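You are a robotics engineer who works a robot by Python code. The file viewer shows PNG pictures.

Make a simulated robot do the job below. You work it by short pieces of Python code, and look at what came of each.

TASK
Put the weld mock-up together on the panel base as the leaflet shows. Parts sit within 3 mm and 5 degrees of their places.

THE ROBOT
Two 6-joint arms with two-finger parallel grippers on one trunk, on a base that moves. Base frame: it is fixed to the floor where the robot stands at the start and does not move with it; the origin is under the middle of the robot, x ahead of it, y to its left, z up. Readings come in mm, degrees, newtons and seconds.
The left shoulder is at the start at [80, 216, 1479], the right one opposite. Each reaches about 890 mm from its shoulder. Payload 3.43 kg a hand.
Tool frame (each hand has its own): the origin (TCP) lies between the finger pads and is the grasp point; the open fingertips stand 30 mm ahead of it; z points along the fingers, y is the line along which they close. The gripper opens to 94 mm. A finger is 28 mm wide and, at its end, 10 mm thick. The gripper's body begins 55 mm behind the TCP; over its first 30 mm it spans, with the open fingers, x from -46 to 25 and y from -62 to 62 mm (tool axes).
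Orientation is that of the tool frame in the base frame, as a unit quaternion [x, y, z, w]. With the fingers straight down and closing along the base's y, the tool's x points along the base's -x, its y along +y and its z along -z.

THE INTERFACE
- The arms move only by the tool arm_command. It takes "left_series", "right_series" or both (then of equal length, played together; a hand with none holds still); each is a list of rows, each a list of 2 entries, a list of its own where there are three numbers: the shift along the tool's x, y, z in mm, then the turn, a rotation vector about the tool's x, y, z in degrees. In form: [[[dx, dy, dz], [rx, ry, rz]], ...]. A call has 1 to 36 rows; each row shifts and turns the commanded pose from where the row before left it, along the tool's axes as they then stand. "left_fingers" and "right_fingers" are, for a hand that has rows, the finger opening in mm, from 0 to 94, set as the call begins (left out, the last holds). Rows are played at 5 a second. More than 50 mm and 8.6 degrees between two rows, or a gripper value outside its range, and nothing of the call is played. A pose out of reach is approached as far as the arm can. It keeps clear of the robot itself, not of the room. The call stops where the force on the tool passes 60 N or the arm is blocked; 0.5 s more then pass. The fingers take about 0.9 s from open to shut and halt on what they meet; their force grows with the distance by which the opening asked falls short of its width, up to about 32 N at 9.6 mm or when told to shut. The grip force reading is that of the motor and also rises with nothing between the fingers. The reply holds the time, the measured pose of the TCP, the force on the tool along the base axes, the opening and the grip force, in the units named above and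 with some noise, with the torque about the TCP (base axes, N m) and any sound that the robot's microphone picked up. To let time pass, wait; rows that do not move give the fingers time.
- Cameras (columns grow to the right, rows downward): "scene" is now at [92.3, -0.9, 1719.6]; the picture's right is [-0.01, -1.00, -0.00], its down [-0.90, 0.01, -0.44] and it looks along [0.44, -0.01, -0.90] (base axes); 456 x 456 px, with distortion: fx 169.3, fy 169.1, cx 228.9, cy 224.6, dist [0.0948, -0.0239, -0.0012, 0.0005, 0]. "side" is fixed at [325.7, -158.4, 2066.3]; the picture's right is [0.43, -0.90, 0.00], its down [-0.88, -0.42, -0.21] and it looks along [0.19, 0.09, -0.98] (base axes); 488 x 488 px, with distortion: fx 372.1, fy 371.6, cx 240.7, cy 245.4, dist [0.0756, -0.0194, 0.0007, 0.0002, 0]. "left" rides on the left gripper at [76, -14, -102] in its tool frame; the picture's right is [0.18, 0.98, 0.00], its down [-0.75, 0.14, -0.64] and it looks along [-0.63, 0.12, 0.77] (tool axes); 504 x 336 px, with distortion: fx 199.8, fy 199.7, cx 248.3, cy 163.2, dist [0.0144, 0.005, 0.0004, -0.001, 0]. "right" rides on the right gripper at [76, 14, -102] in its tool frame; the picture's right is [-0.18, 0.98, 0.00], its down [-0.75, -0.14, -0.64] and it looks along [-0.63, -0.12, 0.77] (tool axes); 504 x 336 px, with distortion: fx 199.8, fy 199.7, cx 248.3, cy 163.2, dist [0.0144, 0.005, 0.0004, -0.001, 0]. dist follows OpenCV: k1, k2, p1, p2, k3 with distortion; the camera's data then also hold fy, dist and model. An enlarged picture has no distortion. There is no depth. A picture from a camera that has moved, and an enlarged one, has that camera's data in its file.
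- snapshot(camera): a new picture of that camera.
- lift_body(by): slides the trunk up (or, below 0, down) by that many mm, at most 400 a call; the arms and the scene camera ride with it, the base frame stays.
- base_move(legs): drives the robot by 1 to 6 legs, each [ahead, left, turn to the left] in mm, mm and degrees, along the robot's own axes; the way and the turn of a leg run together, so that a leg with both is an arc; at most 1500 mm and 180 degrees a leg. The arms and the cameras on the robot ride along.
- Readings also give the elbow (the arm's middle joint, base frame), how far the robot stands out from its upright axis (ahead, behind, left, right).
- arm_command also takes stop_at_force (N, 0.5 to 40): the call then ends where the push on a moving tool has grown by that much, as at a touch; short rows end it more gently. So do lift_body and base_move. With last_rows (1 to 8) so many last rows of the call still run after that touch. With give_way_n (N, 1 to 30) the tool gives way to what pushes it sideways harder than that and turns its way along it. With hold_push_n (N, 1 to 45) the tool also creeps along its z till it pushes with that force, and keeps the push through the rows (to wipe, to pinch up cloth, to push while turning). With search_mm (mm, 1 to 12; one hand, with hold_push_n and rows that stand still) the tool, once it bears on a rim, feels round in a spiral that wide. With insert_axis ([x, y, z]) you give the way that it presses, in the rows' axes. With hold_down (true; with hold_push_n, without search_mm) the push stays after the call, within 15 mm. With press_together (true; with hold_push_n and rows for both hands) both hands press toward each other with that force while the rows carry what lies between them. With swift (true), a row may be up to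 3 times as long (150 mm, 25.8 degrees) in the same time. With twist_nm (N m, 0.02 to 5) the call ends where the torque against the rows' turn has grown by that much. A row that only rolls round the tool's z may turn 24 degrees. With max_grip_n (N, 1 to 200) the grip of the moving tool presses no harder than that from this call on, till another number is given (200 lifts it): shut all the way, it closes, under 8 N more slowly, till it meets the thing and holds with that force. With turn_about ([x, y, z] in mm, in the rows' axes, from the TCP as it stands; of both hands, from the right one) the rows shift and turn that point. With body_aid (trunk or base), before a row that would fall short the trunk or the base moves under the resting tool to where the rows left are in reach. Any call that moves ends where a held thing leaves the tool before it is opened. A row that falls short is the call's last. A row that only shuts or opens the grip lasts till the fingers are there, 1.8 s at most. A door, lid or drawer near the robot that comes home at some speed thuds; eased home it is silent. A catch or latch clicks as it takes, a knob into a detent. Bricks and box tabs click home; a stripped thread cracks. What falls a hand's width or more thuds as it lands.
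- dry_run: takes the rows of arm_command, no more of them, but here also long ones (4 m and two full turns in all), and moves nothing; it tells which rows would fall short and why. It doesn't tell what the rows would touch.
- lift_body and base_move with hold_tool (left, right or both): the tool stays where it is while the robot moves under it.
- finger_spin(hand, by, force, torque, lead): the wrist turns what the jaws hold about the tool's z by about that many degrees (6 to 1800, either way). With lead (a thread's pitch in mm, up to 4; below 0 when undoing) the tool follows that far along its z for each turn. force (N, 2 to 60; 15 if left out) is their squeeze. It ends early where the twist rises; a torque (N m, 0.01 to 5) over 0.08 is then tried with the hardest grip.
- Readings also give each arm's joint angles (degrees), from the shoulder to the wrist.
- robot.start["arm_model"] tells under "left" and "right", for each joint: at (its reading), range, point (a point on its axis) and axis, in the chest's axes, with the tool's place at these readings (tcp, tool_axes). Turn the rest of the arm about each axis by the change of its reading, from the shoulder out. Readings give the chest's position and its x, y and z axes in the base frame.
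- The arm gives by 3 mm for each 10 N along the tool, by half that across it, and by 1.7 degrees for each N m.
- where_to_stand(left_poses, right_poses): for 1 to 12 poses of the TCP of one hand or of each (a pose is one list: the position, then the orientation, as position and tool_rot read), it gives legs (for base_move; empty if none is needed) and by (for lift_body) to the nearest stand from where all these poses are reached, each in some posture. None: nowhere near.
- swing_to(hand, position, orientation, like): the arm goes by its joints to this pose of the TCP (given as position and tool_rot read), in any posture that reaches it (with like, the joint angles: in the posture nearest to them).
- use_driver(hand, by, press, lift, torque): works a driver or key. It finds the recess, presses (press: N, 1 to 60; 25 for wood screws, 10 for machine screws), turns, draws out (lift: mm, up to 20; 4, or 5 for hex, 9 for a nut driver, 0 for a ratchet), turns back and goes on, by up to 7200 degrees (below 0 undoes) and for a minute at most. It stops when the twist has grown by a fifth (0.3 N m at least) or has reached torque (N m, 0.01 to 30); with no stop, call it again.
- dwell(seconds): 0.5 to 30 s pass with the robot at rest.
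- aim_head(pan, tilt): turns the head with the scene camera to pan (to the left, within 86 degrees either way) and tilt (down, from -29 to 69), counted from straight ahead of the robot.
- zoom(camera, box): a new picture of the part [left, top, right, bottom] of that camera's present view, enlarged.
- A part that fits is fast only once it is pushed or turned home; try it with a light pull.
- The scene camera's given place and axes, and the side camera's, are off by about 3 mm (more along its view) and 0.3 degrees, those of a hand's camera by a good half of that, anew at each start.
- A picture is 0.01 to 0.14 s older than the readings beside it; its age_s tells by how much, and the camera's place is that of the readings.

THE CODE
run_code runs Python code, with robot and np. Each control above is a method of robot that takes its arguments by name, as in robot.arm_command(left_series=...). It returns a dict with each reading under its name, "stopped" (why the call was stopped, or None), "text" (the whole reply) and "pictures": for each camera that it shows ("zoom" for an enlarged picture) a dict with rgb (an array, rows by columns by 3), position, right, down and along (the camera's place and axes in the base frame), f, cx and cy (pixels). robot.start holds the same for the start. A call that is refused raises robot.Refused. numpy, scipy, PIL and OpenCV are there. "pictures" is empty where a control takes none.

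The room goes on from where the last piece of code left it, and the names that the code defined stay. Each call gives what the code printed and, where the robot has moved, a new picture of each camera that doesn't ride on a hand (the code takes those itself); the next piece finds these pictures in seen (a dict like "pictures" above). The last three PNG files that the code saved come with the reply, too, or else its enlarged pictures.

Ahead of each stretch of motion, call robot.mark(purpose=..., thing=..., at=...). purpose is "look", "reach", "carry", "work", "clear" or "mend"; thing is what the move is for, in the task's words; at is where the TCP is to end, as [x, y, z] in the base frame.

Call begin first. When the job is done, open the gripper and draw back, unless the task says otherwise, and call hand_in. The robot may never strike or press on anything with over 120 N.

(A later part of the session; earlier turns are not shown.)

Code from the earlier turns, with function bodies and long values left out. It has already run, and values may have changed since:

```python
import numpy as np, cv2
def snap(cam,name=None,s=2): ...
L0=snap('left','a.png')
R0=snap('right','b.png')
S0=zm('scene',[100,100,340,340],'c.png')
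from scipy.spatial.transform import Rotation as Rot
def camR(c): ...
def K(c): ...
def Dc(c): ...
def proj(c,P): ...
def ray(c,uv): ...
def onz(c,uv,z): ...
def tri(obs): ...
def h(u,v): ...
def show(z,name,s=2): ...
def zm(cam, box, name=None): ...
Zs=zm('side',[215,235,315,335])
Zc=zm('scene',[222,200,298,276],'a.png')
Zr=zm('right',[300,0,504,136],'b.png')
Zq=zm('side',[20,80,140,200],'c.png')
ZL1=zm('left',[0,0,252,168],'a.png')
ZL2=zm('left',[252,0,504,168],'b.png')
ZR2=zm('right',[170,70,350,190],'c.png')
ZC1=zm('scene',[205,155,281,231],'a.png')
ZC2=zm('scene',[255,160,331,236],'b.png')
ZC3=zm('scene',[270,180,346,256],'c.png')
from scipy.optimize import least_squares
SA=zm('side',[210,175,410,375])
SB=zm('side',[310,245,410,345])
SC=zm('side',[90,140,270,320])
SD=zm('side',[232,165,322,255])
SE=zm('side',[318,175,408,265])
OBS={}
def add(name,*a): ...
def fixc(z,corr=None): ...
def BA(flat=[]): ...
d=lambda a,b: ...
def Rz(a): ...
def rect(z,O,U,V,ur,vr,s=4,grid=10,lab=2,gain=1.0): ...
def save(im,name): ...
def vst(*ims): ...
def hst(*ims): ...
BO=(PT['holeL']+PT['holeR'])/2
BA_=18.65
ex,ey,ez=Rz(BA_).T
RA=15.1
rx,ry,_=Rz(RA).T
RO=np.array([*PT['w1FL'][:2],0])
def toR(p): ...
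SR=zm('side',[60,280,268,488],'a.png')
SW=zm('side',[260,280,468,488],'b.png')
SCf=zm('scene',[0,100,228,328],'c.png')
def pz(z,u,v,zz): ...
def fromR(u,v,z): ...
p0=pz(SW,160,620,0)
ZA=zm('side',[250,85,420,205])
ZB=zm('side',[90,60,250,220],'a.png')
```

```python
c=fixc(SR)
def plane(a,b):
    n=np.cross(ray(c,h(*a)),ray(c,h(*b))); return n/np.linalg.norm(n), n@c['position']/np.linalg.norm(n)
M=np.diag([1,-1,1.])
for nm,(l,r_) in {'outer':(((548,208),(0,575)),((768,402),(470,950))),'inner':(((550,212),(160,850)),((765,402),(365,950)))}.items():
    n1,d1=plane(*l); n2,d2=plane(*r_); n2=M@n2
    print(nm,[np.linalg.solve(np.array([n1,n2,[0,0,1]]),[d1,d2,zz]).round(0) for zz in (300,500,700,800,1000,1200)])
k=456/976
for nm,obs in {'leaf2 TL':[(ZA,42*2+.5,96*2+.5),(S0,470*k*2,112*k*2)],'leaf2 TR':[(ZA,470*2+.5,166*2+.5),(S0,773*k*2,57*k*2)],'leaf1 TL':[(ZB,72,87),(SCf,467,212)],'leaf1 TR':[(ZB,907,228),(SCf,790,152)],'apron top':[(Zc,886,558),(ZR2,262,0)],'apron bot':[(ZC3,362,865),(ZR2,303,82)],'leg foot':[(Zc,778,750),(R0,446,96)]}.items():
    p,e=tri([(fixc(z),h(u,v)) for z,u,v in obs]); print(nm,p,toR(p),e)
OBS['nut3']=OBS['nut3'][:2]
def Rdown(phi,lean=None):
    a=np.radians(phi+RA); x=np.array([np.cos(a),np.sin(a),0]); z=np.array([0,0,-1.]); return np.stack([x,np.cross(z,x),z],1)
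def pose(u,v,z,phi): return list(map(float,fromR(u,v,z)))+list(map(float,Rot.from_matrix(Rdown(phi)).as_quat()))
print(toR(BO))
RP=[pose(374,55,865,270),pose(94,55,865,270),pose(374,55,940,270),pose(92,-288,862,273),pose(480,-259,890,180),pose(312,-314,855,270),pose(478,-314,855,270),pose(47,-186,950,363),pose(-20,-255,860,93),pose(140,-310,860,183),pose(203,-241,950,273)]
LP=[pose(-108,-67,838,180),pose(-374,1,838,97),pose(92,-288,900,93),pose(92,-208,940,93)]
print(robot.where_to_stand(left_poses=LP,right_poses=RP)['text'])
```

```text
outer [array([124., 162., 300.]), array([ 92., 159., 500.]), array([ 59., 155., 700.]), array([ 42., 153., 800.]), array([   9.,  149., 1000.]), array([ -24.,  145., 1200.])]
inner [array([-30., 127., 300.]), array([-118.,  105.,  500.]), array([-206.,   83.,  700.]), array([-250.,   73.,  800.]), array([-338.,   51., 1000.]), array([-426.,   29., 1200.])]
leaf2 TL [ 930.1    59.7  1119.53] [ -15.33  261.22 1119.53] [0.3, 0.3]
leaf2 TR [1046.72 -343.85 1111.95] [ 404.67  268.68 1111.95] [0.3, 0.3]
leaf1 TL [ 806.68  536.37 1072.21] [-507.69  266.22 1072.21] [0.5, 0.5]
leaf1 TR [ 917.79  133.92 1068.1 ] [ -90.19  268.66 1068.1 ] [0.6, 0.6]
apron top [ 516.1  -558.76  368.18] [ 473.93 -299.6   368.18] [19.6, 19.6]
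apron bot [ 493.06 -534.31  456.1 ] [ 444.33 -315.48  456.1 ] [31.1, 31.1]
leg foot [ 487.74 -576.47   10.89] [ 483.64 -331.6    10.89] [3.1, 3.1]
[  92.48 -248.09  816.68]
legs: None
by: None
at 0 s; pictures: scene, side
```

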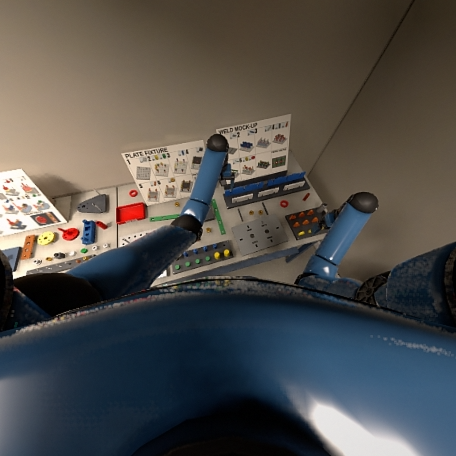

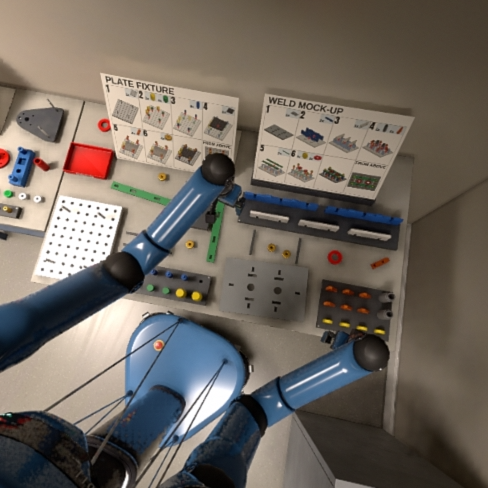

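```python
for nm,kw in {'webs':dict(right_poses=RP[:3]),'webs+base':dict(right_poses=RP[:4]),'rack2+base':dict(right_poses=RP[3:]),'allR':dict(right_poses=RP),'L':dict(left_poses=LP),'ring2':dict(left_poses=[pose(-581,233,838,90)])}.items():
    print(nm,robot.where_to_stand(**kw)['text'].replace('\n',' '))
AM=robot.start['arm_model']
def fk(hand,q):
    m=AM[hand]; R=np.eye(3); t=np.zeros(3); pts=[]
    for i in range(7):
        p=np.array(m['point'][i]); pts.append(R@p+t)
        ax=np.array(m['axis'][i],float)
        if np.linalg.norm(ax)<.5: continue
        Ri=Rot.from_rotvec(ax/np.linalg.norm(ax)*np.radians(q[i]-m['at'][i])).as_matrix()
        t=R@(p-Ri@p)+t; R=R@Ri
    return R@np.array(m['tcp'])+t, R@np.array(m['tool_axes']).T, np.array(pts)
def ik(hand,p,R,chest,head,q0=None):
    m=AM[hand]; H=Rz(head); pl=H.T@(np.array(p)-chest); Rl=H.T@R
    idx=[0,1,3,4,5,6]
    if q0 is None:
        sh=np.array(m['point'][1]); az=np.degrees(np.arctan2(pl[1]-sh[1],pl[0]-sh[0])); psi=np.degrees(np.arctan2(Rl[1,0],Rl[0,0]))%360
        q0=np.array([az,20,0,80,0,-100,psi-180-az]) if hand=='left' else np.array([-az,20,0,80,0,-100,180+az-psi])
        q0[6]=(q0[6]+180)%360-180
    def res(x):
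        q=np.zeros(7); q[idx]=x; P,Rr,_=fk(hand,q); return np.r_[P-pl,200*Rot.from_matrix(Rr@Rl.T).as_rotvec()]
    s=least_squares(res,np.array(q0)[idx]); q=np.zeros(7); q[idx]=s.x
    return q,np.linalg.norm(s.fun)
for (u0,v0,dz) in [(18,-560,0),(30,-550,-30)]:
    ch=fromR(u0,v0,1478.6+dz); print('stand',u0,v0,dz)
    for hand,PP in (('right',RP),('left',LP)):
        for P in PP:
            q,e=ik(hand,P[:3],Rot.from_quat(P[3:]).as_matrix(),ch,RA); print(hand,toR(P[:3]).round(0),q.round(0),round(e,1))
save(np.zeros((8,8,3),np.uint8),'a.png')
```

```text
webs legs: [[225.0, -150.0, 0.0], [0.0, 0.0, 15.0]] by: -100.0
webs+base legs: [[225.0, -150.0, 0.0], [0.0, 0.0, 15.0]] by: -100.0
rack2+base legs: [[150.0, -150.0, 0.0]] by: 0.0
allR legs: None by: None
L legs: [[75.0, 0.0, 0.0], [0.0, 0.0, -15.0]] by: -100.0
ring2 legs: [[75.0, 150.0, 0.0], [0.0, 0.0, -30.0]] by: -300.0
stand 18 -560 0
right [374.  55. 865.] [  15.   48.    0.   12.   -0.  -60. -105.] 3.1
right [ 94.  55. 865.] [-15.  48.   0.  12.   0. -60. -75.] 3.0
right [374.  55. 940.] [  15.   35.    0.   51.   -0.  -86. -105.] 0.0
right [  92. -288.  862.] [-36. -18.   0. 105.   0. -87. -57.] 0.0
right [ 480. -259.  890.] [ 48.  -4.   0.  97.  -0. -93. -48.] 0.0
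right [ 312. -314.  855.] [  25.  -26.    0.  109.   -0.  -83. -115.] 0.0
right [ 478. -314.  855.] [  56.   -9.    0.   96.   -0.  -87. -146.] 0.0
right [  47. -186.  950.] [ -32.   -1.    0.  105.    0. -104. -151.] 0.0
right [ -20. -255.  860.] [-48.  -2.   0.  90.   0. -88. 135.] 0.0
right [ 140. -310.  860.] [-29. -25.   0. 109.   0. -84.  26.] 0.0
right [ 203. -241.  950.] [  -7.  -18.    0.  120.   -0. -102.  -86.] 0.0
left [-108.  -67.  838.] [-12.  13.   0.  67.  -0. -80.  12.] 0.0
left [-374.    1.  838.] [  20.   34.    0.   33.   -0.  -67. -103.] 0.0
left [  92. -288.  900.] [-56.  -1.   0.  96.   0. -95. -31.] 0.0
left [  92. -208.  940.] [ -47.    7.    0.   94.    0. -101.  -40.] 0.0
stand 30 -550 -30
right [374.  55. 865.] [  14.   35.    0.   43.   -0.  -78. -104.] 0.0
right [ 94.  55. 865.] [-16.  37.   0.  40.   0. -76. -74.] 0.0
right [374.  55. 940.] [  14.   32.    0.   62.   -0.  -94. -104.] 0.0
right [  92. -288.  862.] [-40. -19.   0. 110.   0. -92. -53.] 0.0
right [ 480. -259.  890.] [ 48.  -6.   0. 105.  -0. -99. -48.] 0.0
right [ 312. -314.  855.] [  23.  -29.    0.  116.   -0.  -87. -113.] 0.0
right [ 478. -314.  855.] [  56.  -12.    0.  104.   -0.  -92. -146.] 0.0
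right [  47. -186.  950.] [ -35.   -0.    0.  109.    0. -109. -148.] 0.0
right [ -20. -255.  860.] [-51.  -2.   0.  95.   0. -93. 138.] 0.0
right [ 140. -310.  860.] [-33. -26.   0. 115.   0. -89.  30.] 0.0
right [ 203. -241.  950.] [ -10.  -19.    0.  126.    0. -108.  -83.] 0.0
left [-108.  -67.  838.] [-11.   9.   0.  77.  -0. -87.  11.] 0.0
left [-374.    1.  838.] [  22.   28.    0.   49.   -0.  -77. -105.] 0.0
left [  92. -288.  900.] [ -57.   -4.    0.  104.    0. -100.  -30.] 0.0
left [  92. -208.  940.] [ -47.    5.    0.  102.    0. -106.  -40.] 0.0
at 0 s; pictures: scene, side, a.png
```

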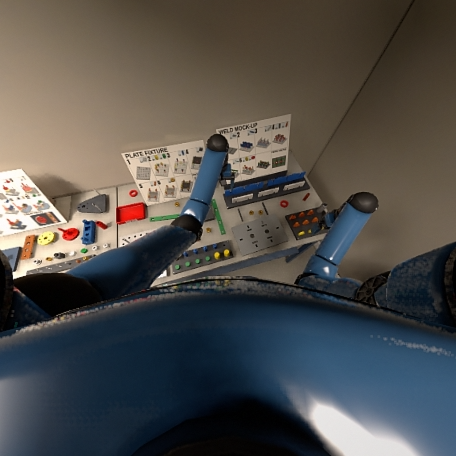

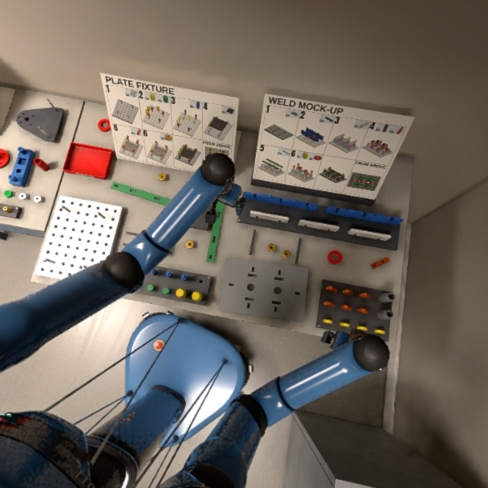

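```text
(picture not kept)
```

```python
def rows_from(p0,R0,poses):
    rows=[]; p,R=np.array(p0,float),R0
    for p1,R1 in poses:
        rows.append([[float(x) for x in R.T@(np.array(p1)-p)],[float(x) for x in Rot.from_matrix(R.T@R1).as_rotvec(degrees=True)]]); p,R=np.array(p1,float),R1
    return rows
def test_stand(u0,v0,dz,hand,seq,head=RA):
    o=fromR(u0,v0,dz); H=Rz(head)
    s=robot.start; p0=s[hand+'_position']; R0=Rot.from_quat(s[hand+'_tool_rot']).as_matrix()
    ps=[(H.T@(fromR(u,v,z)-o),H.T@Rdown(ph)) for u,v,z,ph in seq]
    r=robot.dry_run(**{hand+'_series':rows_from(p0,R0,ps)}); return r['text']
for seq in [[(374,55,940,270),(374,55,865,270),(374,55,940,270),(92,-288,920,273),(92,-288,862,273),(94,55,940,270),(94,55,865,270)],
            [(480,-259,950,180),(480,-259,890,180),(480,-259,960,180),(137,-245,960,183),(312,-314,950,270),(312,-314,855,270),(478,-314,950,270),(478,-314,855,270)],
            [(311,-260,950,270),(47,-186,950,363),(47,-186,860,363),(311,-260,950,270),(140,-310,950,183),(-20,-255,950,93),(-20,-255,860,93)],
            [(311,-260,950,270),(140,-310,950,183),(140,-310,860,183),(203,-241,950,273),(203,-241,860,273),(203,-281,950,273),(203,-281,900,273)]]:
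    print(test_stand(30,-550,-30,'right',seq)); print()
```

```text
right hand would fall short: row 6, 7 (row 6: the arm would meet the other arm; short by 28.0 mm and 0.0 degrees; the last pose is in reach with the trunk moved by -150.0 mm; with body_aid the robot looks for a place from which the rows are in reach)

right hand would fall short: row 5, 6, 7, 8 (row 5: the arm would meet the robot's body; short by 16.0 mm and 8.0 degrees; another posture of the arm reaches the last pose; with body_aid the robot looks for a place from which the rows are in reach)

every row is in reach

every row is in reach
at 0 s; pictures: scene, side
```

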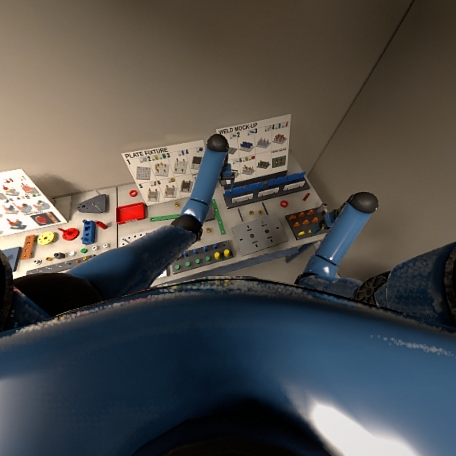

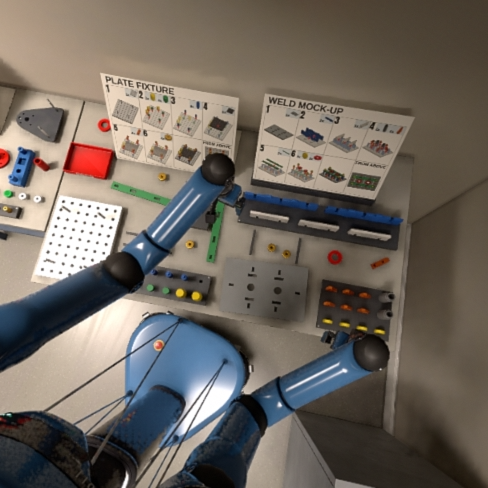

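```python
seqL=[(480,-259,950,180),(137,-245,960,183),(312,-314,930,270),(312,-314,855,270),(367,-314,930,270),(367,-314,855,270),(422,-314,930,270),(422,-314,855,270),(478,-314,930,270),(478,-314,855,270)]
seqG=[(311,-260,950,270),(311,-260,862,270),(366,-260,950,270),(366,-260,862,270),(421,-260,950,270),(421,-260,862,270),(480,-259,950,180),(480,-259,890,180)]
for st in [(30,-550,-30),(60,-560,-50),(90,-560,-50),(30,-580,-50),(60,-580,-50),(60,-610,0)]:
    print(st,'lug:',test_stand(*st,'right',seqL)[:130],'| gus:',test_stand(*st,'right',seqG)[:100])
    ch=fromR(st[0],st[1],1478.6+st[2])
    for hand,P in (('right',RP[0]),('right',RP[1]),('left',LP[1]),('right',RP[7])):
        q,e=ik(hand,P[:3],Rot.from_quat(P[3:]).as_matrix(),ch,RA); print('    ',hand,toR(P[:3]).round(0),q.round(0),round(e,1))
```

```text
(30, -550, -30) lug: right hand would fall short: row 3, 4, 5, 6, 7, 8, 9, 10 (row 3: the arm would meet the robot's body; short by 16.0 mm and 7.0 deg | gus: right hand would fall short: row 4, 5 (row 4: the arm would meet the robot's body; short by 58.0 mm 
     right [374.  55. 865.] [  14.   35.    0.   43.   -0.  -78. -104.] 0.0
     right [ 94.  55. 865.] [-16.  37.   0.  40.   0. -76. -74.] 0.0
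     left [-374.    1.  838.] [  22.   28.    0.   49.   -0.  -77. -105.] 0.0
     right [  47. -186.  950.] [ -35.   -0.    0.  109.    0. -109. -148.] 0.0
(60, -560, -50) lug: right hand would fall short: row 5, 6, 7, 8, 9, 10 (row 5: the arm would meet the robot's body; short by 66.0 mm and 0.0 degrees;  | gus: every row is in reach
     right [374.  55. 865.] [  10.   34.    0.   48.   -0.  -82. -100.] 0.0
     right [ 94.  55. 865.] [-19.  41.   0.  36.   0. -77. -71.] 0.0
     left [-374.    1.  838.] [  24.   32.    0.   46.   -0.  -79. -107.] 0.0
     right [  47. -186.  950.] [ -38.    4.    0.  108.    0. -112. -145.] 0.0
(90, -560, -50) lug: right hand would fall short: row 5, 6, 7, 8, 9, 10 (row 5: the arm would meet the robot's body; short by 13.0 mm and 0.0 degrees;  | gus: every row is in reach
     right [374.  55. 865.] [  7.  33.   0.  50.  -0. -83. -97.] 0.0
     right [ 94.  55. 865.] [-22.  45.   0.  27.   0. -73. -68.] 0.0
     left [-374.    1.  838.] [  27.   36.    0.   40.   -0.  -76. -110.] 0.0
     right [  47. -186.  950.] [ -41.    7.    0.  104.    0. -111. -142.] 0.0
(30, -580, -50) lug: right hand would fall short: row 5, 6, 7, 8, 9, 10 (row 5: the arm would meet the robot's body; short by 85.0 mm and 0.0 degrees;  | gus: every row is in reach
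     right [374.  55. 865.] [  13.   43.    0.   33.   -0.  -75. -103.] 0.0
     right [ 94.  55. 865.] [-15.  45.   0.  27.   0. -73. -75.] 0.0
     left [-374.    1.  838.] [  21.   34.    0.   43.   -0.  -77. -104.] 0.0
     right [  47. -186.  950.] [ -32.    4.    0.  108.    0. -112. -151.] 0.0
(60, -580, -50) lug: right hand would fall short: row 5, 6, 7, 8, 9, 10 (row 5: the arm would meet the robot's body; short by 38.0 mm and 0.0 degrees;  | gus: every row is in reach
     right [374.  55. 865.] [  10.   40.    0.   37.   -0.  -77. -100.] 0.0
     right [ 94.  55. 865.] [-18.  53.   0.  12.   0. -65. -72.] 1.2
     left [-374.    1.  838.] [  24.   38.    0.   36.   -0.  -74. -107.] 0.0
     right [  47. -186.  950.] [ -36.    7.    0.  105.    0. -111. -147.] 0.0
(60, -610, 0) lug: every row is in reach | gus: every row is in reach
     right [374.  55. 865.] [  10.   49.    0.   12.   -0.  -56. -100.] 28.5
     right [ 94.  55. 865.] [-17.  49.   0.  12.   0. -55. -73.] 41.0
     left [-374.    1.  838.] [  22.   46.    0.   12.   -0.  -54. -105.] 29.1
     right [  47. -186.  950.] [ -34.    9.    0.   92.    0. -102. -149.] 0.0
at 0 s; pictures: scene, side
```

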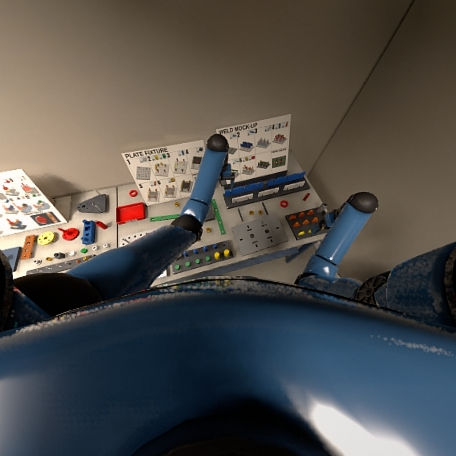

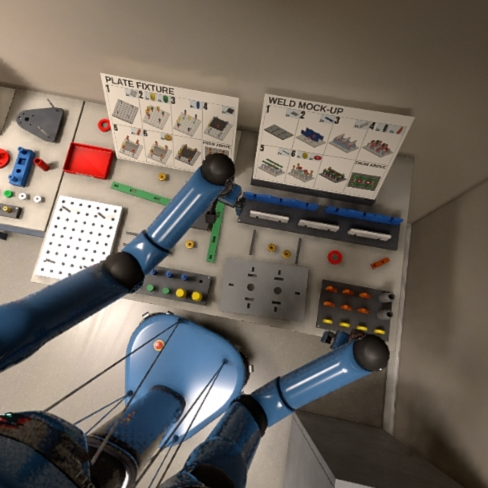

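```python
LOG=[]
ST={}
def upd(r):
    ST.update({k:v for k,v in r.items() if k not in('pictures','text')}); LOG.append(r); return r
upd(robot.start)
def leg_to(u,v,head):
    x,y,hd=ST['robot x, y, heading']; d=fromR(u,v,0)-np.array([x,y,0]); th=head-hd
    s=np.sinc(np.radians(th/2)/np.pi)
    l=Rz(hd+th/2).T@d/s; return [float(l[0]),float(l[1]),float(th)]
leg=leg_to(55,-562,RA); print(leg)
robot.mark(purpose='reach',thing='blue web',at=[float(x) for x in fromR(374,55,865)])
r=upd(robot.base_move(legs=[leg])); print(r['text'])
r=upd(robot.lift_body(by=-50)); print(r['text'])
x,y,hd=ST['robot x, y, heading']; print(toR(np.array([x,y,0])),hd)
```

```text
[122.77760733805917, -243.29307418925464, 15.299999999999999]
time: 2.1
left_position: [729.4, -26.7, 1077.1]
left_tool_rot: [-0.134, 0.991, -0.001, 0.001]
left_wrist_force: [-0.6, 0.1, 0.5]
left_torque: [0.01, -0.06, 0.0]
left_opening: 93.7
left_gripper_force: 0.0
left_joint angles: [-18.7, 37.0, 0.0, 72.2, 0.0, -109.2, 18.7]
left_elbow: [417.6, -10.4, 1210.6]
right_position: [649.5, -534.6, 1019.1]
right_tool_rot: [-0.134, 0.991, -0.002, 0.001]
right_wrist_force: [-0.7, 0.2, -0.1]
right_torque: [0.0, -0.03, 0.03]
right_opening: 93.9
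right_gripper_force: 0.1
right_joint angles: [34.0, 7.0, 0.0, 107.7, -0.1, -114.7, -34.1]
right_elbow: [364.4, -436.8, 1120.2]
trunk travel left (down, up): [-810.0, 30.0]
robot x, y, heading: [151.9, -227.1, 15.3]
stands out: [657.0, 385.0, 361.0, 491.0]
chest position: [149.0, -223.8, 1477.5]
chest axes: [[0.9642, 0.2651, 0.0015], [-0.2651, 0.9642, -0.0021], [-0.002, 0.0016, 1.0]]
head pan, tilt: [-0.7, 64.0]
time: 3.4
left_position: [731.1, -29.5, 1027.0]
left_tool_rot: [-0.133, 0.991, 0.0, 0.0]
left_wrist_force: [0.0, 0.3, -0.2]
left_torque: [0.0, -0.01, -0.01]
left_opening: 93.7
left_gripper_force: 0.1
left_joint angles: [-18.7, 37.0, 0.0, 72.3, 0.0, -109.3, 18.7]
left_elbow: [419.1, -12.4, 1163.6]
right_position: [651.0, -535.8, 968.0]
right_tool_rot: [-0.134, 0.991, -0.001, 0.0]
right_wrist_force: [-0.6, -0.7, -0.4]
right_torque: [-0.04, 0.02, -0.01]
right_opening: 93.9
right_gripper_force: 0.0
right_joint angles: [34.0, 7.0, 0.0, 107.7, 0.0, -114.8, -34.1]
right_elbow: [364.3, -434.8, 1073.4]
trunk travel left (down, up): [-760.0, 80.0]
robot x, y, heading: [152.3, -227.5, 15.2]
stands out: [658.0, 385.0, 361.0, 493.0]
chest position: [151.9, -226.3, 1429.9]
chest axes: [[0.9644, 0.2646, 0.0002], [-0.2646, 0.9644, -0.0002], [-0.0003, 0.0002, 1.0]]
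head pan, tilt: [-0.7, 64.0]
[  59.33 -564.55    0.  ] 15.2
at 3 s; pictures: scene, side
```

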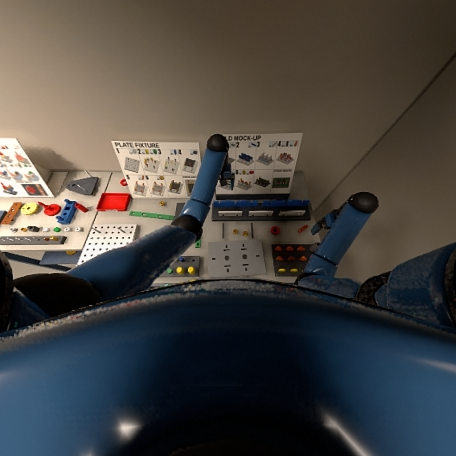

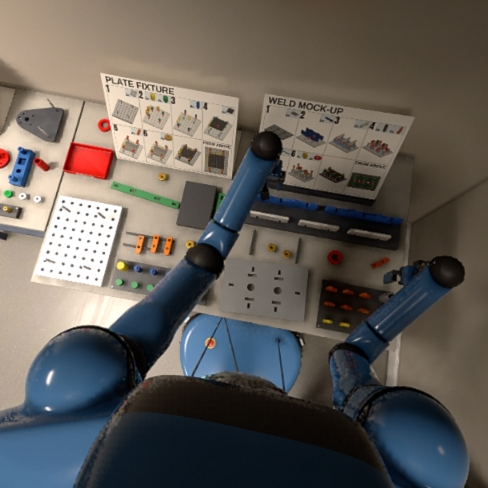

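```python
# ---------- part models: lists of prisms (loops, axis, lo, hi) ----------
def rc(cx,cy,w,l): return np.array([[cx-w/2,cy-l/2],[cx+w/2,cy-l/2],[cx+w/2,cy+l/2],[cx-w/2,cy+l/2]],float)
def circ(cx,cy,r,n=48): a=np.arange(n)*2*np.pi/n; return np.stack([cx+r*np.cos(a),cy+r*np.sin(a)],1)
def to3(p2,ax,w):
    p2=np.asarray(p2,float); w=np.broadcast_to(w,p2.shape[:-1])
    return np.stack([p2[...,0],w,p2[...,1]],-1) if ax=='y' else np.stack([p2[...,0],p2[...,1],w],-1)
DIM=dict(sw=8.6,webH=50,gH=42,gW=35,gT=10,gToe=10,lugR=16,lugH=32,pR=15,pH=58,pTop=68,sR=12,rR=24,rr=12.4,rT=10,flW=26,flT=6,flS=107,tab=9.5,holeR=12.6,ttab=6,ttw=22)
def shape(kind,D=None):
    D=D or DIM; sw=D['sw']
    if kind=='base':
        L=[rc(0,0,280,180)]+[rc(a,b,30.6,sw) for a in(-45,45) for b in(-40,40)]+[rc(a,b,sw,16.6) for a in(-45,45) for b in(-61.5,61.5)]+[rc(a,0,16.6,sw) for a in(-111.5,111.5)]+[circ(a,0,D['holeR']) for a in(-45,45)]
        return [(L,'z',-10,0)]
    if kind=='web':
        H=D['webH']; t=D['tab']; P=[(-125,0)]
        for a in(-45,45): P+=[(a-15,0),(a-15,-t),(a+15,-t),(a+15,0)]
        P+=[(125,0),(125,H)]
        for a in(90,45,0,-45,-90):
            w=D['ttw']/2
            P+= [(a+w,H),(a+w,H+D['ttab']),(a-w,H+D['ttab']),(a-w,H)] if abs(a)==45 else [(a+sw/2,H),(a+sw/2,H/2),(a-sw/2,H/2),(a-sw/2,H)]
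        return [([np.array(P+[(-125,H)],float)],'y',-4,4)]
    if kind=='cross':
        H=D['webH']; P=[(-65,0)]
        for a in(-40,40): P+=[(a-sw/2,0),(a-sw/2,H/2),(a+sw/2,H/2),(a+sw/2,0)]
        return [([np.array(P+[(65,0),(65,H),(-65,H)],float)],'y',-4,4)]
    if kind=='gusset':
        w=D['gW']/2; t=D['tab']
        return [([np.array([(-w,0),(-8,0),(-8,-t),(8,-t),(8,0),(w,0),(w,D['gToe']),(-w+D['gT'],D['gH']),(-w,D['gH'])],float)],'y',-4,4)]
    if kind=='lug':
        R=D['lugR']; zc=D['lugH']-R; a=np.linspace(0,np.pi,25)
        return [([np.r_[[(-R,0),(-8,0),(-8,-5.5),(8,-5.5),(8,0),(R,0)],np.stack([R*np.cos(a),zc+R*np.sin(a)],1)],circ(0,zc,D.get('lugr',4.5),24)],'y',-4,4)]
    if kind=='pipe': return [([circ(0,0,D['pR'])],'z',0,D['pH']),([circ(0,0,D['sR']),circ(0,0,D.get('pr',9))],'z',D['pH'],D['pTop']),([circ(0,0,D['sR'])],'z',-D['tab'],0)]
    if kind=='ring': return [([circ(0,0,D['rR']),circ(0,0,D['rr'])],'z',0,D['rT'])]
    if kind=='flange': return [([rc(0,0,250,D['flW'])]+[rc(a,0,D['ttw']+.6,sw) for a in(-45,45)]+[rc(a,0,16.6,sw) for a in(-D['flS'],D['flS'])],'z',0,D['flT'])]
    if kind[0]=='box': return [([rc(0,0,kind[1],kind[2])],'z',-kind[3],0)]
def samples(kind,camloc,step,D=None):
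    """edge samples (point, tangent) in the part frame; layout depends only on nominal DIM"""
    Ps=[];Ts=[]
    for (L,ax,lo,hi),(L0,_,lo0,hi0) in zip(shape(kind,D),shape(kind)):
        axv=np.array([0,1.,0]) if ax=='y' else np.array([0,0,1.])
        c2=camloc[[0,2]] if ax=='y' else camloc[:2]
        for lp,lp0 in zip(L,L0):
            n=len(lp); nx=np.roll(lp,-1,0); e=nx-lp; e0=np.roll(lp0,-1,0)-lp0; ln=np.linalg.norm(e0,axis=1); t0=e0/ln[:,None]
            cs=np.sum(t0*np.roll(t0,1,0),1); sharp=cs<np.cos(np.radians(25))
            for i in range(n):
                if ln[i]<4.5 and not(sharp[i] and sharp[(i+1)%n]): f=np.array([.5])
                else:
                    m=min(1.5,ln[i]*.3); f=np.linspace(m,ln[i]-m,max(1,int((ln[i]-2*m)/step)+1))/ln[i]
                q=lp[i]+f[:,None]*e[i]
                for w in(lo,hi): Ps.append(to3(q,ax,w)); Ts.append(np.tile(to3(t0[i],ax,0.),(len(f),1)))
            side=np.sign(t0[:,0]*(c2-lp0)[:,1]-t0[:,1]*(c2-lp0)[:,0]); sil=side!=np.roll(side,1)
            hh=hi0-lo0; f=np.linspace(1.5,hh-1.5,max(1,int((hh-3)/step)+1))/hh
            for i in np.where(sharp|sil)[0]:
                Ps.append(to3(np.tile(lp[i],(len(f),1)),ax,lo+f*(hi-lo))); Ts.append(np.tile(axv,(len(f),1)))
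    return np.concatenate(Ps),np.concatenate(Ts)
def blocked(kind,o,P,eps=.35):
    """segments from o to P (part frame) that pass through the part"""
    out=np.zeros(len(P),bool); d=P-o; Ln=np.linalg.norm(d,axis=1); tm=1-eps/Ln
    for L,ax,lo,hi in shape(kind):
        k,i2=(1,[0,2]) if ax=='y' else (2,[0,1])
        A=np.concatenate(L); B=np.concatenate([np.roll(l,-1,0) for l in L]); E=B-A
        o2=o[i2]; d2=d[:,i2]
        with np.errstate(all='ignore'):
            for w in(lo,hi):
                t=(w-o[k])/d[:,k]; q=o2+t[:,None]*d2; m=np.where((t>0)&(t<tm)&~out)[0]
                if len(m):
                    qq=q[m]; cr=((A[None,:,1]>qq[:,None,1])!=(B[None,:,1]>qq[:,None,1]))&(qq[:,None,0]<A[None,:,0]+(qq[:,None,1]-A[None,:,1])*E[None,:,0]/E[None,:,1])
                    out[m]|=cr.sum(1)%2==1
            den=d2[:,None,0]*E[None,:,1]-d2[:,None,1]*E[None,:,0]; ao=A-o2
            t=(ao[:,0]*E[:,1]-ao[:,1]*E[:,0])[None]/den; s=(ao[None,:,0]*d2[:,None,1]-ao[None,:,1]*d2[:,None,0])/den
            w=o[k]+t*d[:,k,None]
            out|=((t>0)&(t<tm[:,None])&(s>=0)&(s<=1)&(w>lo)&(w<hi)).any(1)
    return out
W={}   # name -> dict(kind,p,R)
def put(n,kind,p,yaw): W[n]=dict(kind=kind,p=np.array(p,float),R=Rz(yaw))
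UA=RA-90   # yaw of the u axis
put('base','base',BO,BA_-90)
put('rack1',('box',550,112,12),fromR(236,22.5,818.5),UA); put('rack2',('box',234,168,12),fromR(394.5,-264,819.5),UA)
put('web1','web',fromR(94.5,55.5,819.5),UA); put('web2','web',fromR(374.5,55.5,819.5),UA)
for i,u in enumerate((65,235,405)): put('cross%d'%(i+1),'cross',fromR(u,-4,807.5),UA)
for i,(u,v) in enumerate([(u,v) for v in(-260,-210) for u in(311,366,421)]): put('gus%d'%(i+1),'gusset',fromR(u,v,820.5),UA)
for i,u in enumerate((312.5,367.5,422.5,477.5)): put('lug%d'%(i+1),'lug',fromR(u,-315,820.5),UA)
put('pipe1','pipe',fromR(480.5,-259,820),0); put('pipe2','pipe',fromR(480.5,-205,820),0)
put('ring1','ring',fromR(310,-96.8,807),0); put('ring2','ring',fromR(-581,233,807),0)
put('fl1','flange',fromR(-107.8,-66.8,807),RA+1); put('fl2','flange',fromR(-373.6,0.6,807),UA-7.35)
put('grey',('box',104,161,13),fromR(-187,-2,820),UA)
MOUNT={'left':np.array([76,-14,-102.]),'right':np.array([76,14,-102.])}
MR={}
for hd,s in(('left',1),('right',-1)):
    MR[hd]=camR(robot.start['pictures'][hd])@Rot.from_quat(robot.start[hd+'_tool_rot']).as_matrix()
def tool_of(z):
    R=camR(z).T@MR[z['cam']]; return z['position']-R@MOUNT[z['cam']],R
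def grip_occ(p,R,op):
    O=[]
    for s in(-1,1):
        O.append((('box',31,12.5,24),p+R@[0,s*(op/2+5.2),31],R)); O.append((('box',33,22,64),p+R@[0,s*(op/2+10),8],R))
    O.append((('box',74,130,120),p+R@[-10.5,0,-52],R)); return O
def arm_occ(hand):
    ch=np.array(ST['chest position']); H=np.array(ST['chest axes']).T; _,_,pts=fk(hand,ST[hand+'_joint angles']); P=ch+pts@H.T
    tp=np.array(ST[hand+'_position']); R=Rot.from_quat(ST[hand+'_tool_rot']).as_matrix()
    return [(P[1],P[3],68),(P[3],P[5],58),(P[5],tp-R[:,2]*85,55),(tp+R@[30,0,-150],tp+R@(MOUNT[hand]+[8,0,-8]),30)]
def capsule_block(o,P,a,b,r):
    out=np.zeros(len(P),bool); d=P-o; L=np.linalg.norm(d,axis=1); d=d/L[:,None]
    for f in np.linspace(0,1,12):
        c=a+f*(b-a)-o; t=np.clip(d@c,0,L); out|=np.linalg.norm(c-t[:,None]*d,axis=1)<r
    return out
def tag(z,cam):
    z['cam']=cam; z['occ']=[]; z['caps']=[]
    for hd in('left','right'):
        if hd==cam: p,R=tool_of(z)
        else: p,R=np.array(ST[hd+'_position']),Rot.from_quat(ST[hd+'_tool_rot']).as_matrix(); z['caps']+=arm_occ(hd)
        z['occ']+=grip_occ(p,R,ST[hd+'_opening'])
    z['t']=ST['time']; return z
def snap(cam): return tag(robot.snapshot(camera=cam)['pictures'][cam],cam)
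def zbox(cam,box): return tag(robot.zoom(camera=cam,box=[int(round(b)) for b in box])['pictures']['zoom'],cam)
def zat(cam,pts,pad=6,full=None):
    f=full or snap(cam); H,Wd=f['rgb'].shape[:2]; uv=proj(fixc(f),np.array(pts,float).reshape(-1,3)); uv=np.clip(uv,[0,0],[Wd,H])
    lo=uv.min(0)-pad; hi=uv.max(0)+pad; k=min(1,max((hi-lo)[0]/Wd,(hi-lo)[1]/H,1/6)); c=(lo+hi)/2; sz=np.array([Wd,H])*k
    lo=np.clip(c-sz/2,0,np.array([Wd,H])-sz); return zbox(cam,[*lo,*(lo+sz)])
def visible(z,n,step=2.,D=None,world=None):
    world=world or W; c=fixc(z); w=world[n]; o=c['position']; cl=w['R'].T@(o-w['p'])
    Pl,Tl=samples(w['kind'],cl,step,D); P=w['p']+Pl@w['R'].T; uv=proj(c,P); H,Wd=z['rgb'].shape[:2]
    idx=np.where((uv[:,0]>6)&(uv[:,0]<Wd-7)&(uv[:,1]>6)&(uv[:,1]<H-7))[0]
    for k,p,R in [(v['kind'],v['p'],v['R']) for v in world.values()]+z.get('occ',[]):
        if not len(idx): break
        Q=(P[idx]-p)@R; ol=R.T@(o-p); dd=Q-ol; t=np.clip(-(dd@ol)/np.sum(dd*dd,1),0,1)
        rad={'base':170,'web':140,'flange':130,'cross':85,'pipe':75}.get(k,50) if isinstance(k,str) else np.linalg.norm([k[1]/2,k[2]/2,k[3]])
        m=np.linalg.norm(ol+t[:,None]*dd,axis=1)<rad
        if m.any(): b=np.zeros(len(idx),bool); b[m]=blocked(k,ol,Q[m]); idx=idx[~b]
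    for a,b,r_ in z.get('caps',[]):
        if len(idx): idx=idx[~capsule_block(o,P[idx],a,b,r_)]
    return idx,Pl,Tl,cl
def overlay(z,names=None,s=2,gain=1.5,step=2.,crop=None):
    im=np.clip(255*(z['rgb']/255.)**(1/gain),0,255).astype(np.uint8); im=cv2.resize(im,None,fx=s,fy=s,interpolation=cv2.INTER_CUBIC); c=fixc(z)
    for n in names or [k for k in W if isinstance(W[k]['kind'],str)]:
        idx,Pl,Tl,_=visible(z,n,step); w=W[n]
        if len(idx):
            for u,v in (proj(c,w['p']+Pl[idx]@w['R'].T)+.5)*s-.5: cv2.circle(im,(int(round(u*16)),int(round(v*16))),12,(0,255,0) if w['kind']!='flange' else (255,0,255),-1,cv2.LINE_AA,4)
    return im
for z in [SA,SB,SC,SD,SE,Zs,Zq,Zc,ZC1,ZC2,ZC3,S0,ZL1,ZL2,L0,Zr,ZR2,R0]:
    keep=dict(ST); ST.update({k:v for k,v in robot.start.items() if k!='pictures'}); tag(z,z['cam']); ST.update(keep)
L1=snap('left'); R1=snap('right')
save(overlay(L1),'a.png'); save(overlay(R1),'b.png'); save(overlay(ZR2),'c.png')
for z in (L1,R1,L0,R0):
    p,R=tool_of(z); print(z['cam'],p,Rot.from_matrix(R).as_quat().round(4))
```

```text
left [ 729.84  -30.37 1026.25] [-0.13  0.99  0.    0.  ]
right [ 651.97 -537.49  970.96] [-0.13  0.99  0.   -0.  ]
left [ 609.3    35.7  1075.88] [-0.  1.  0.  0.]
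right [ 399.1  -432.1  1019.47] [ 0.  1.  0. -0.]
at 3 s; pictures: a.png, b.png, c.png
```

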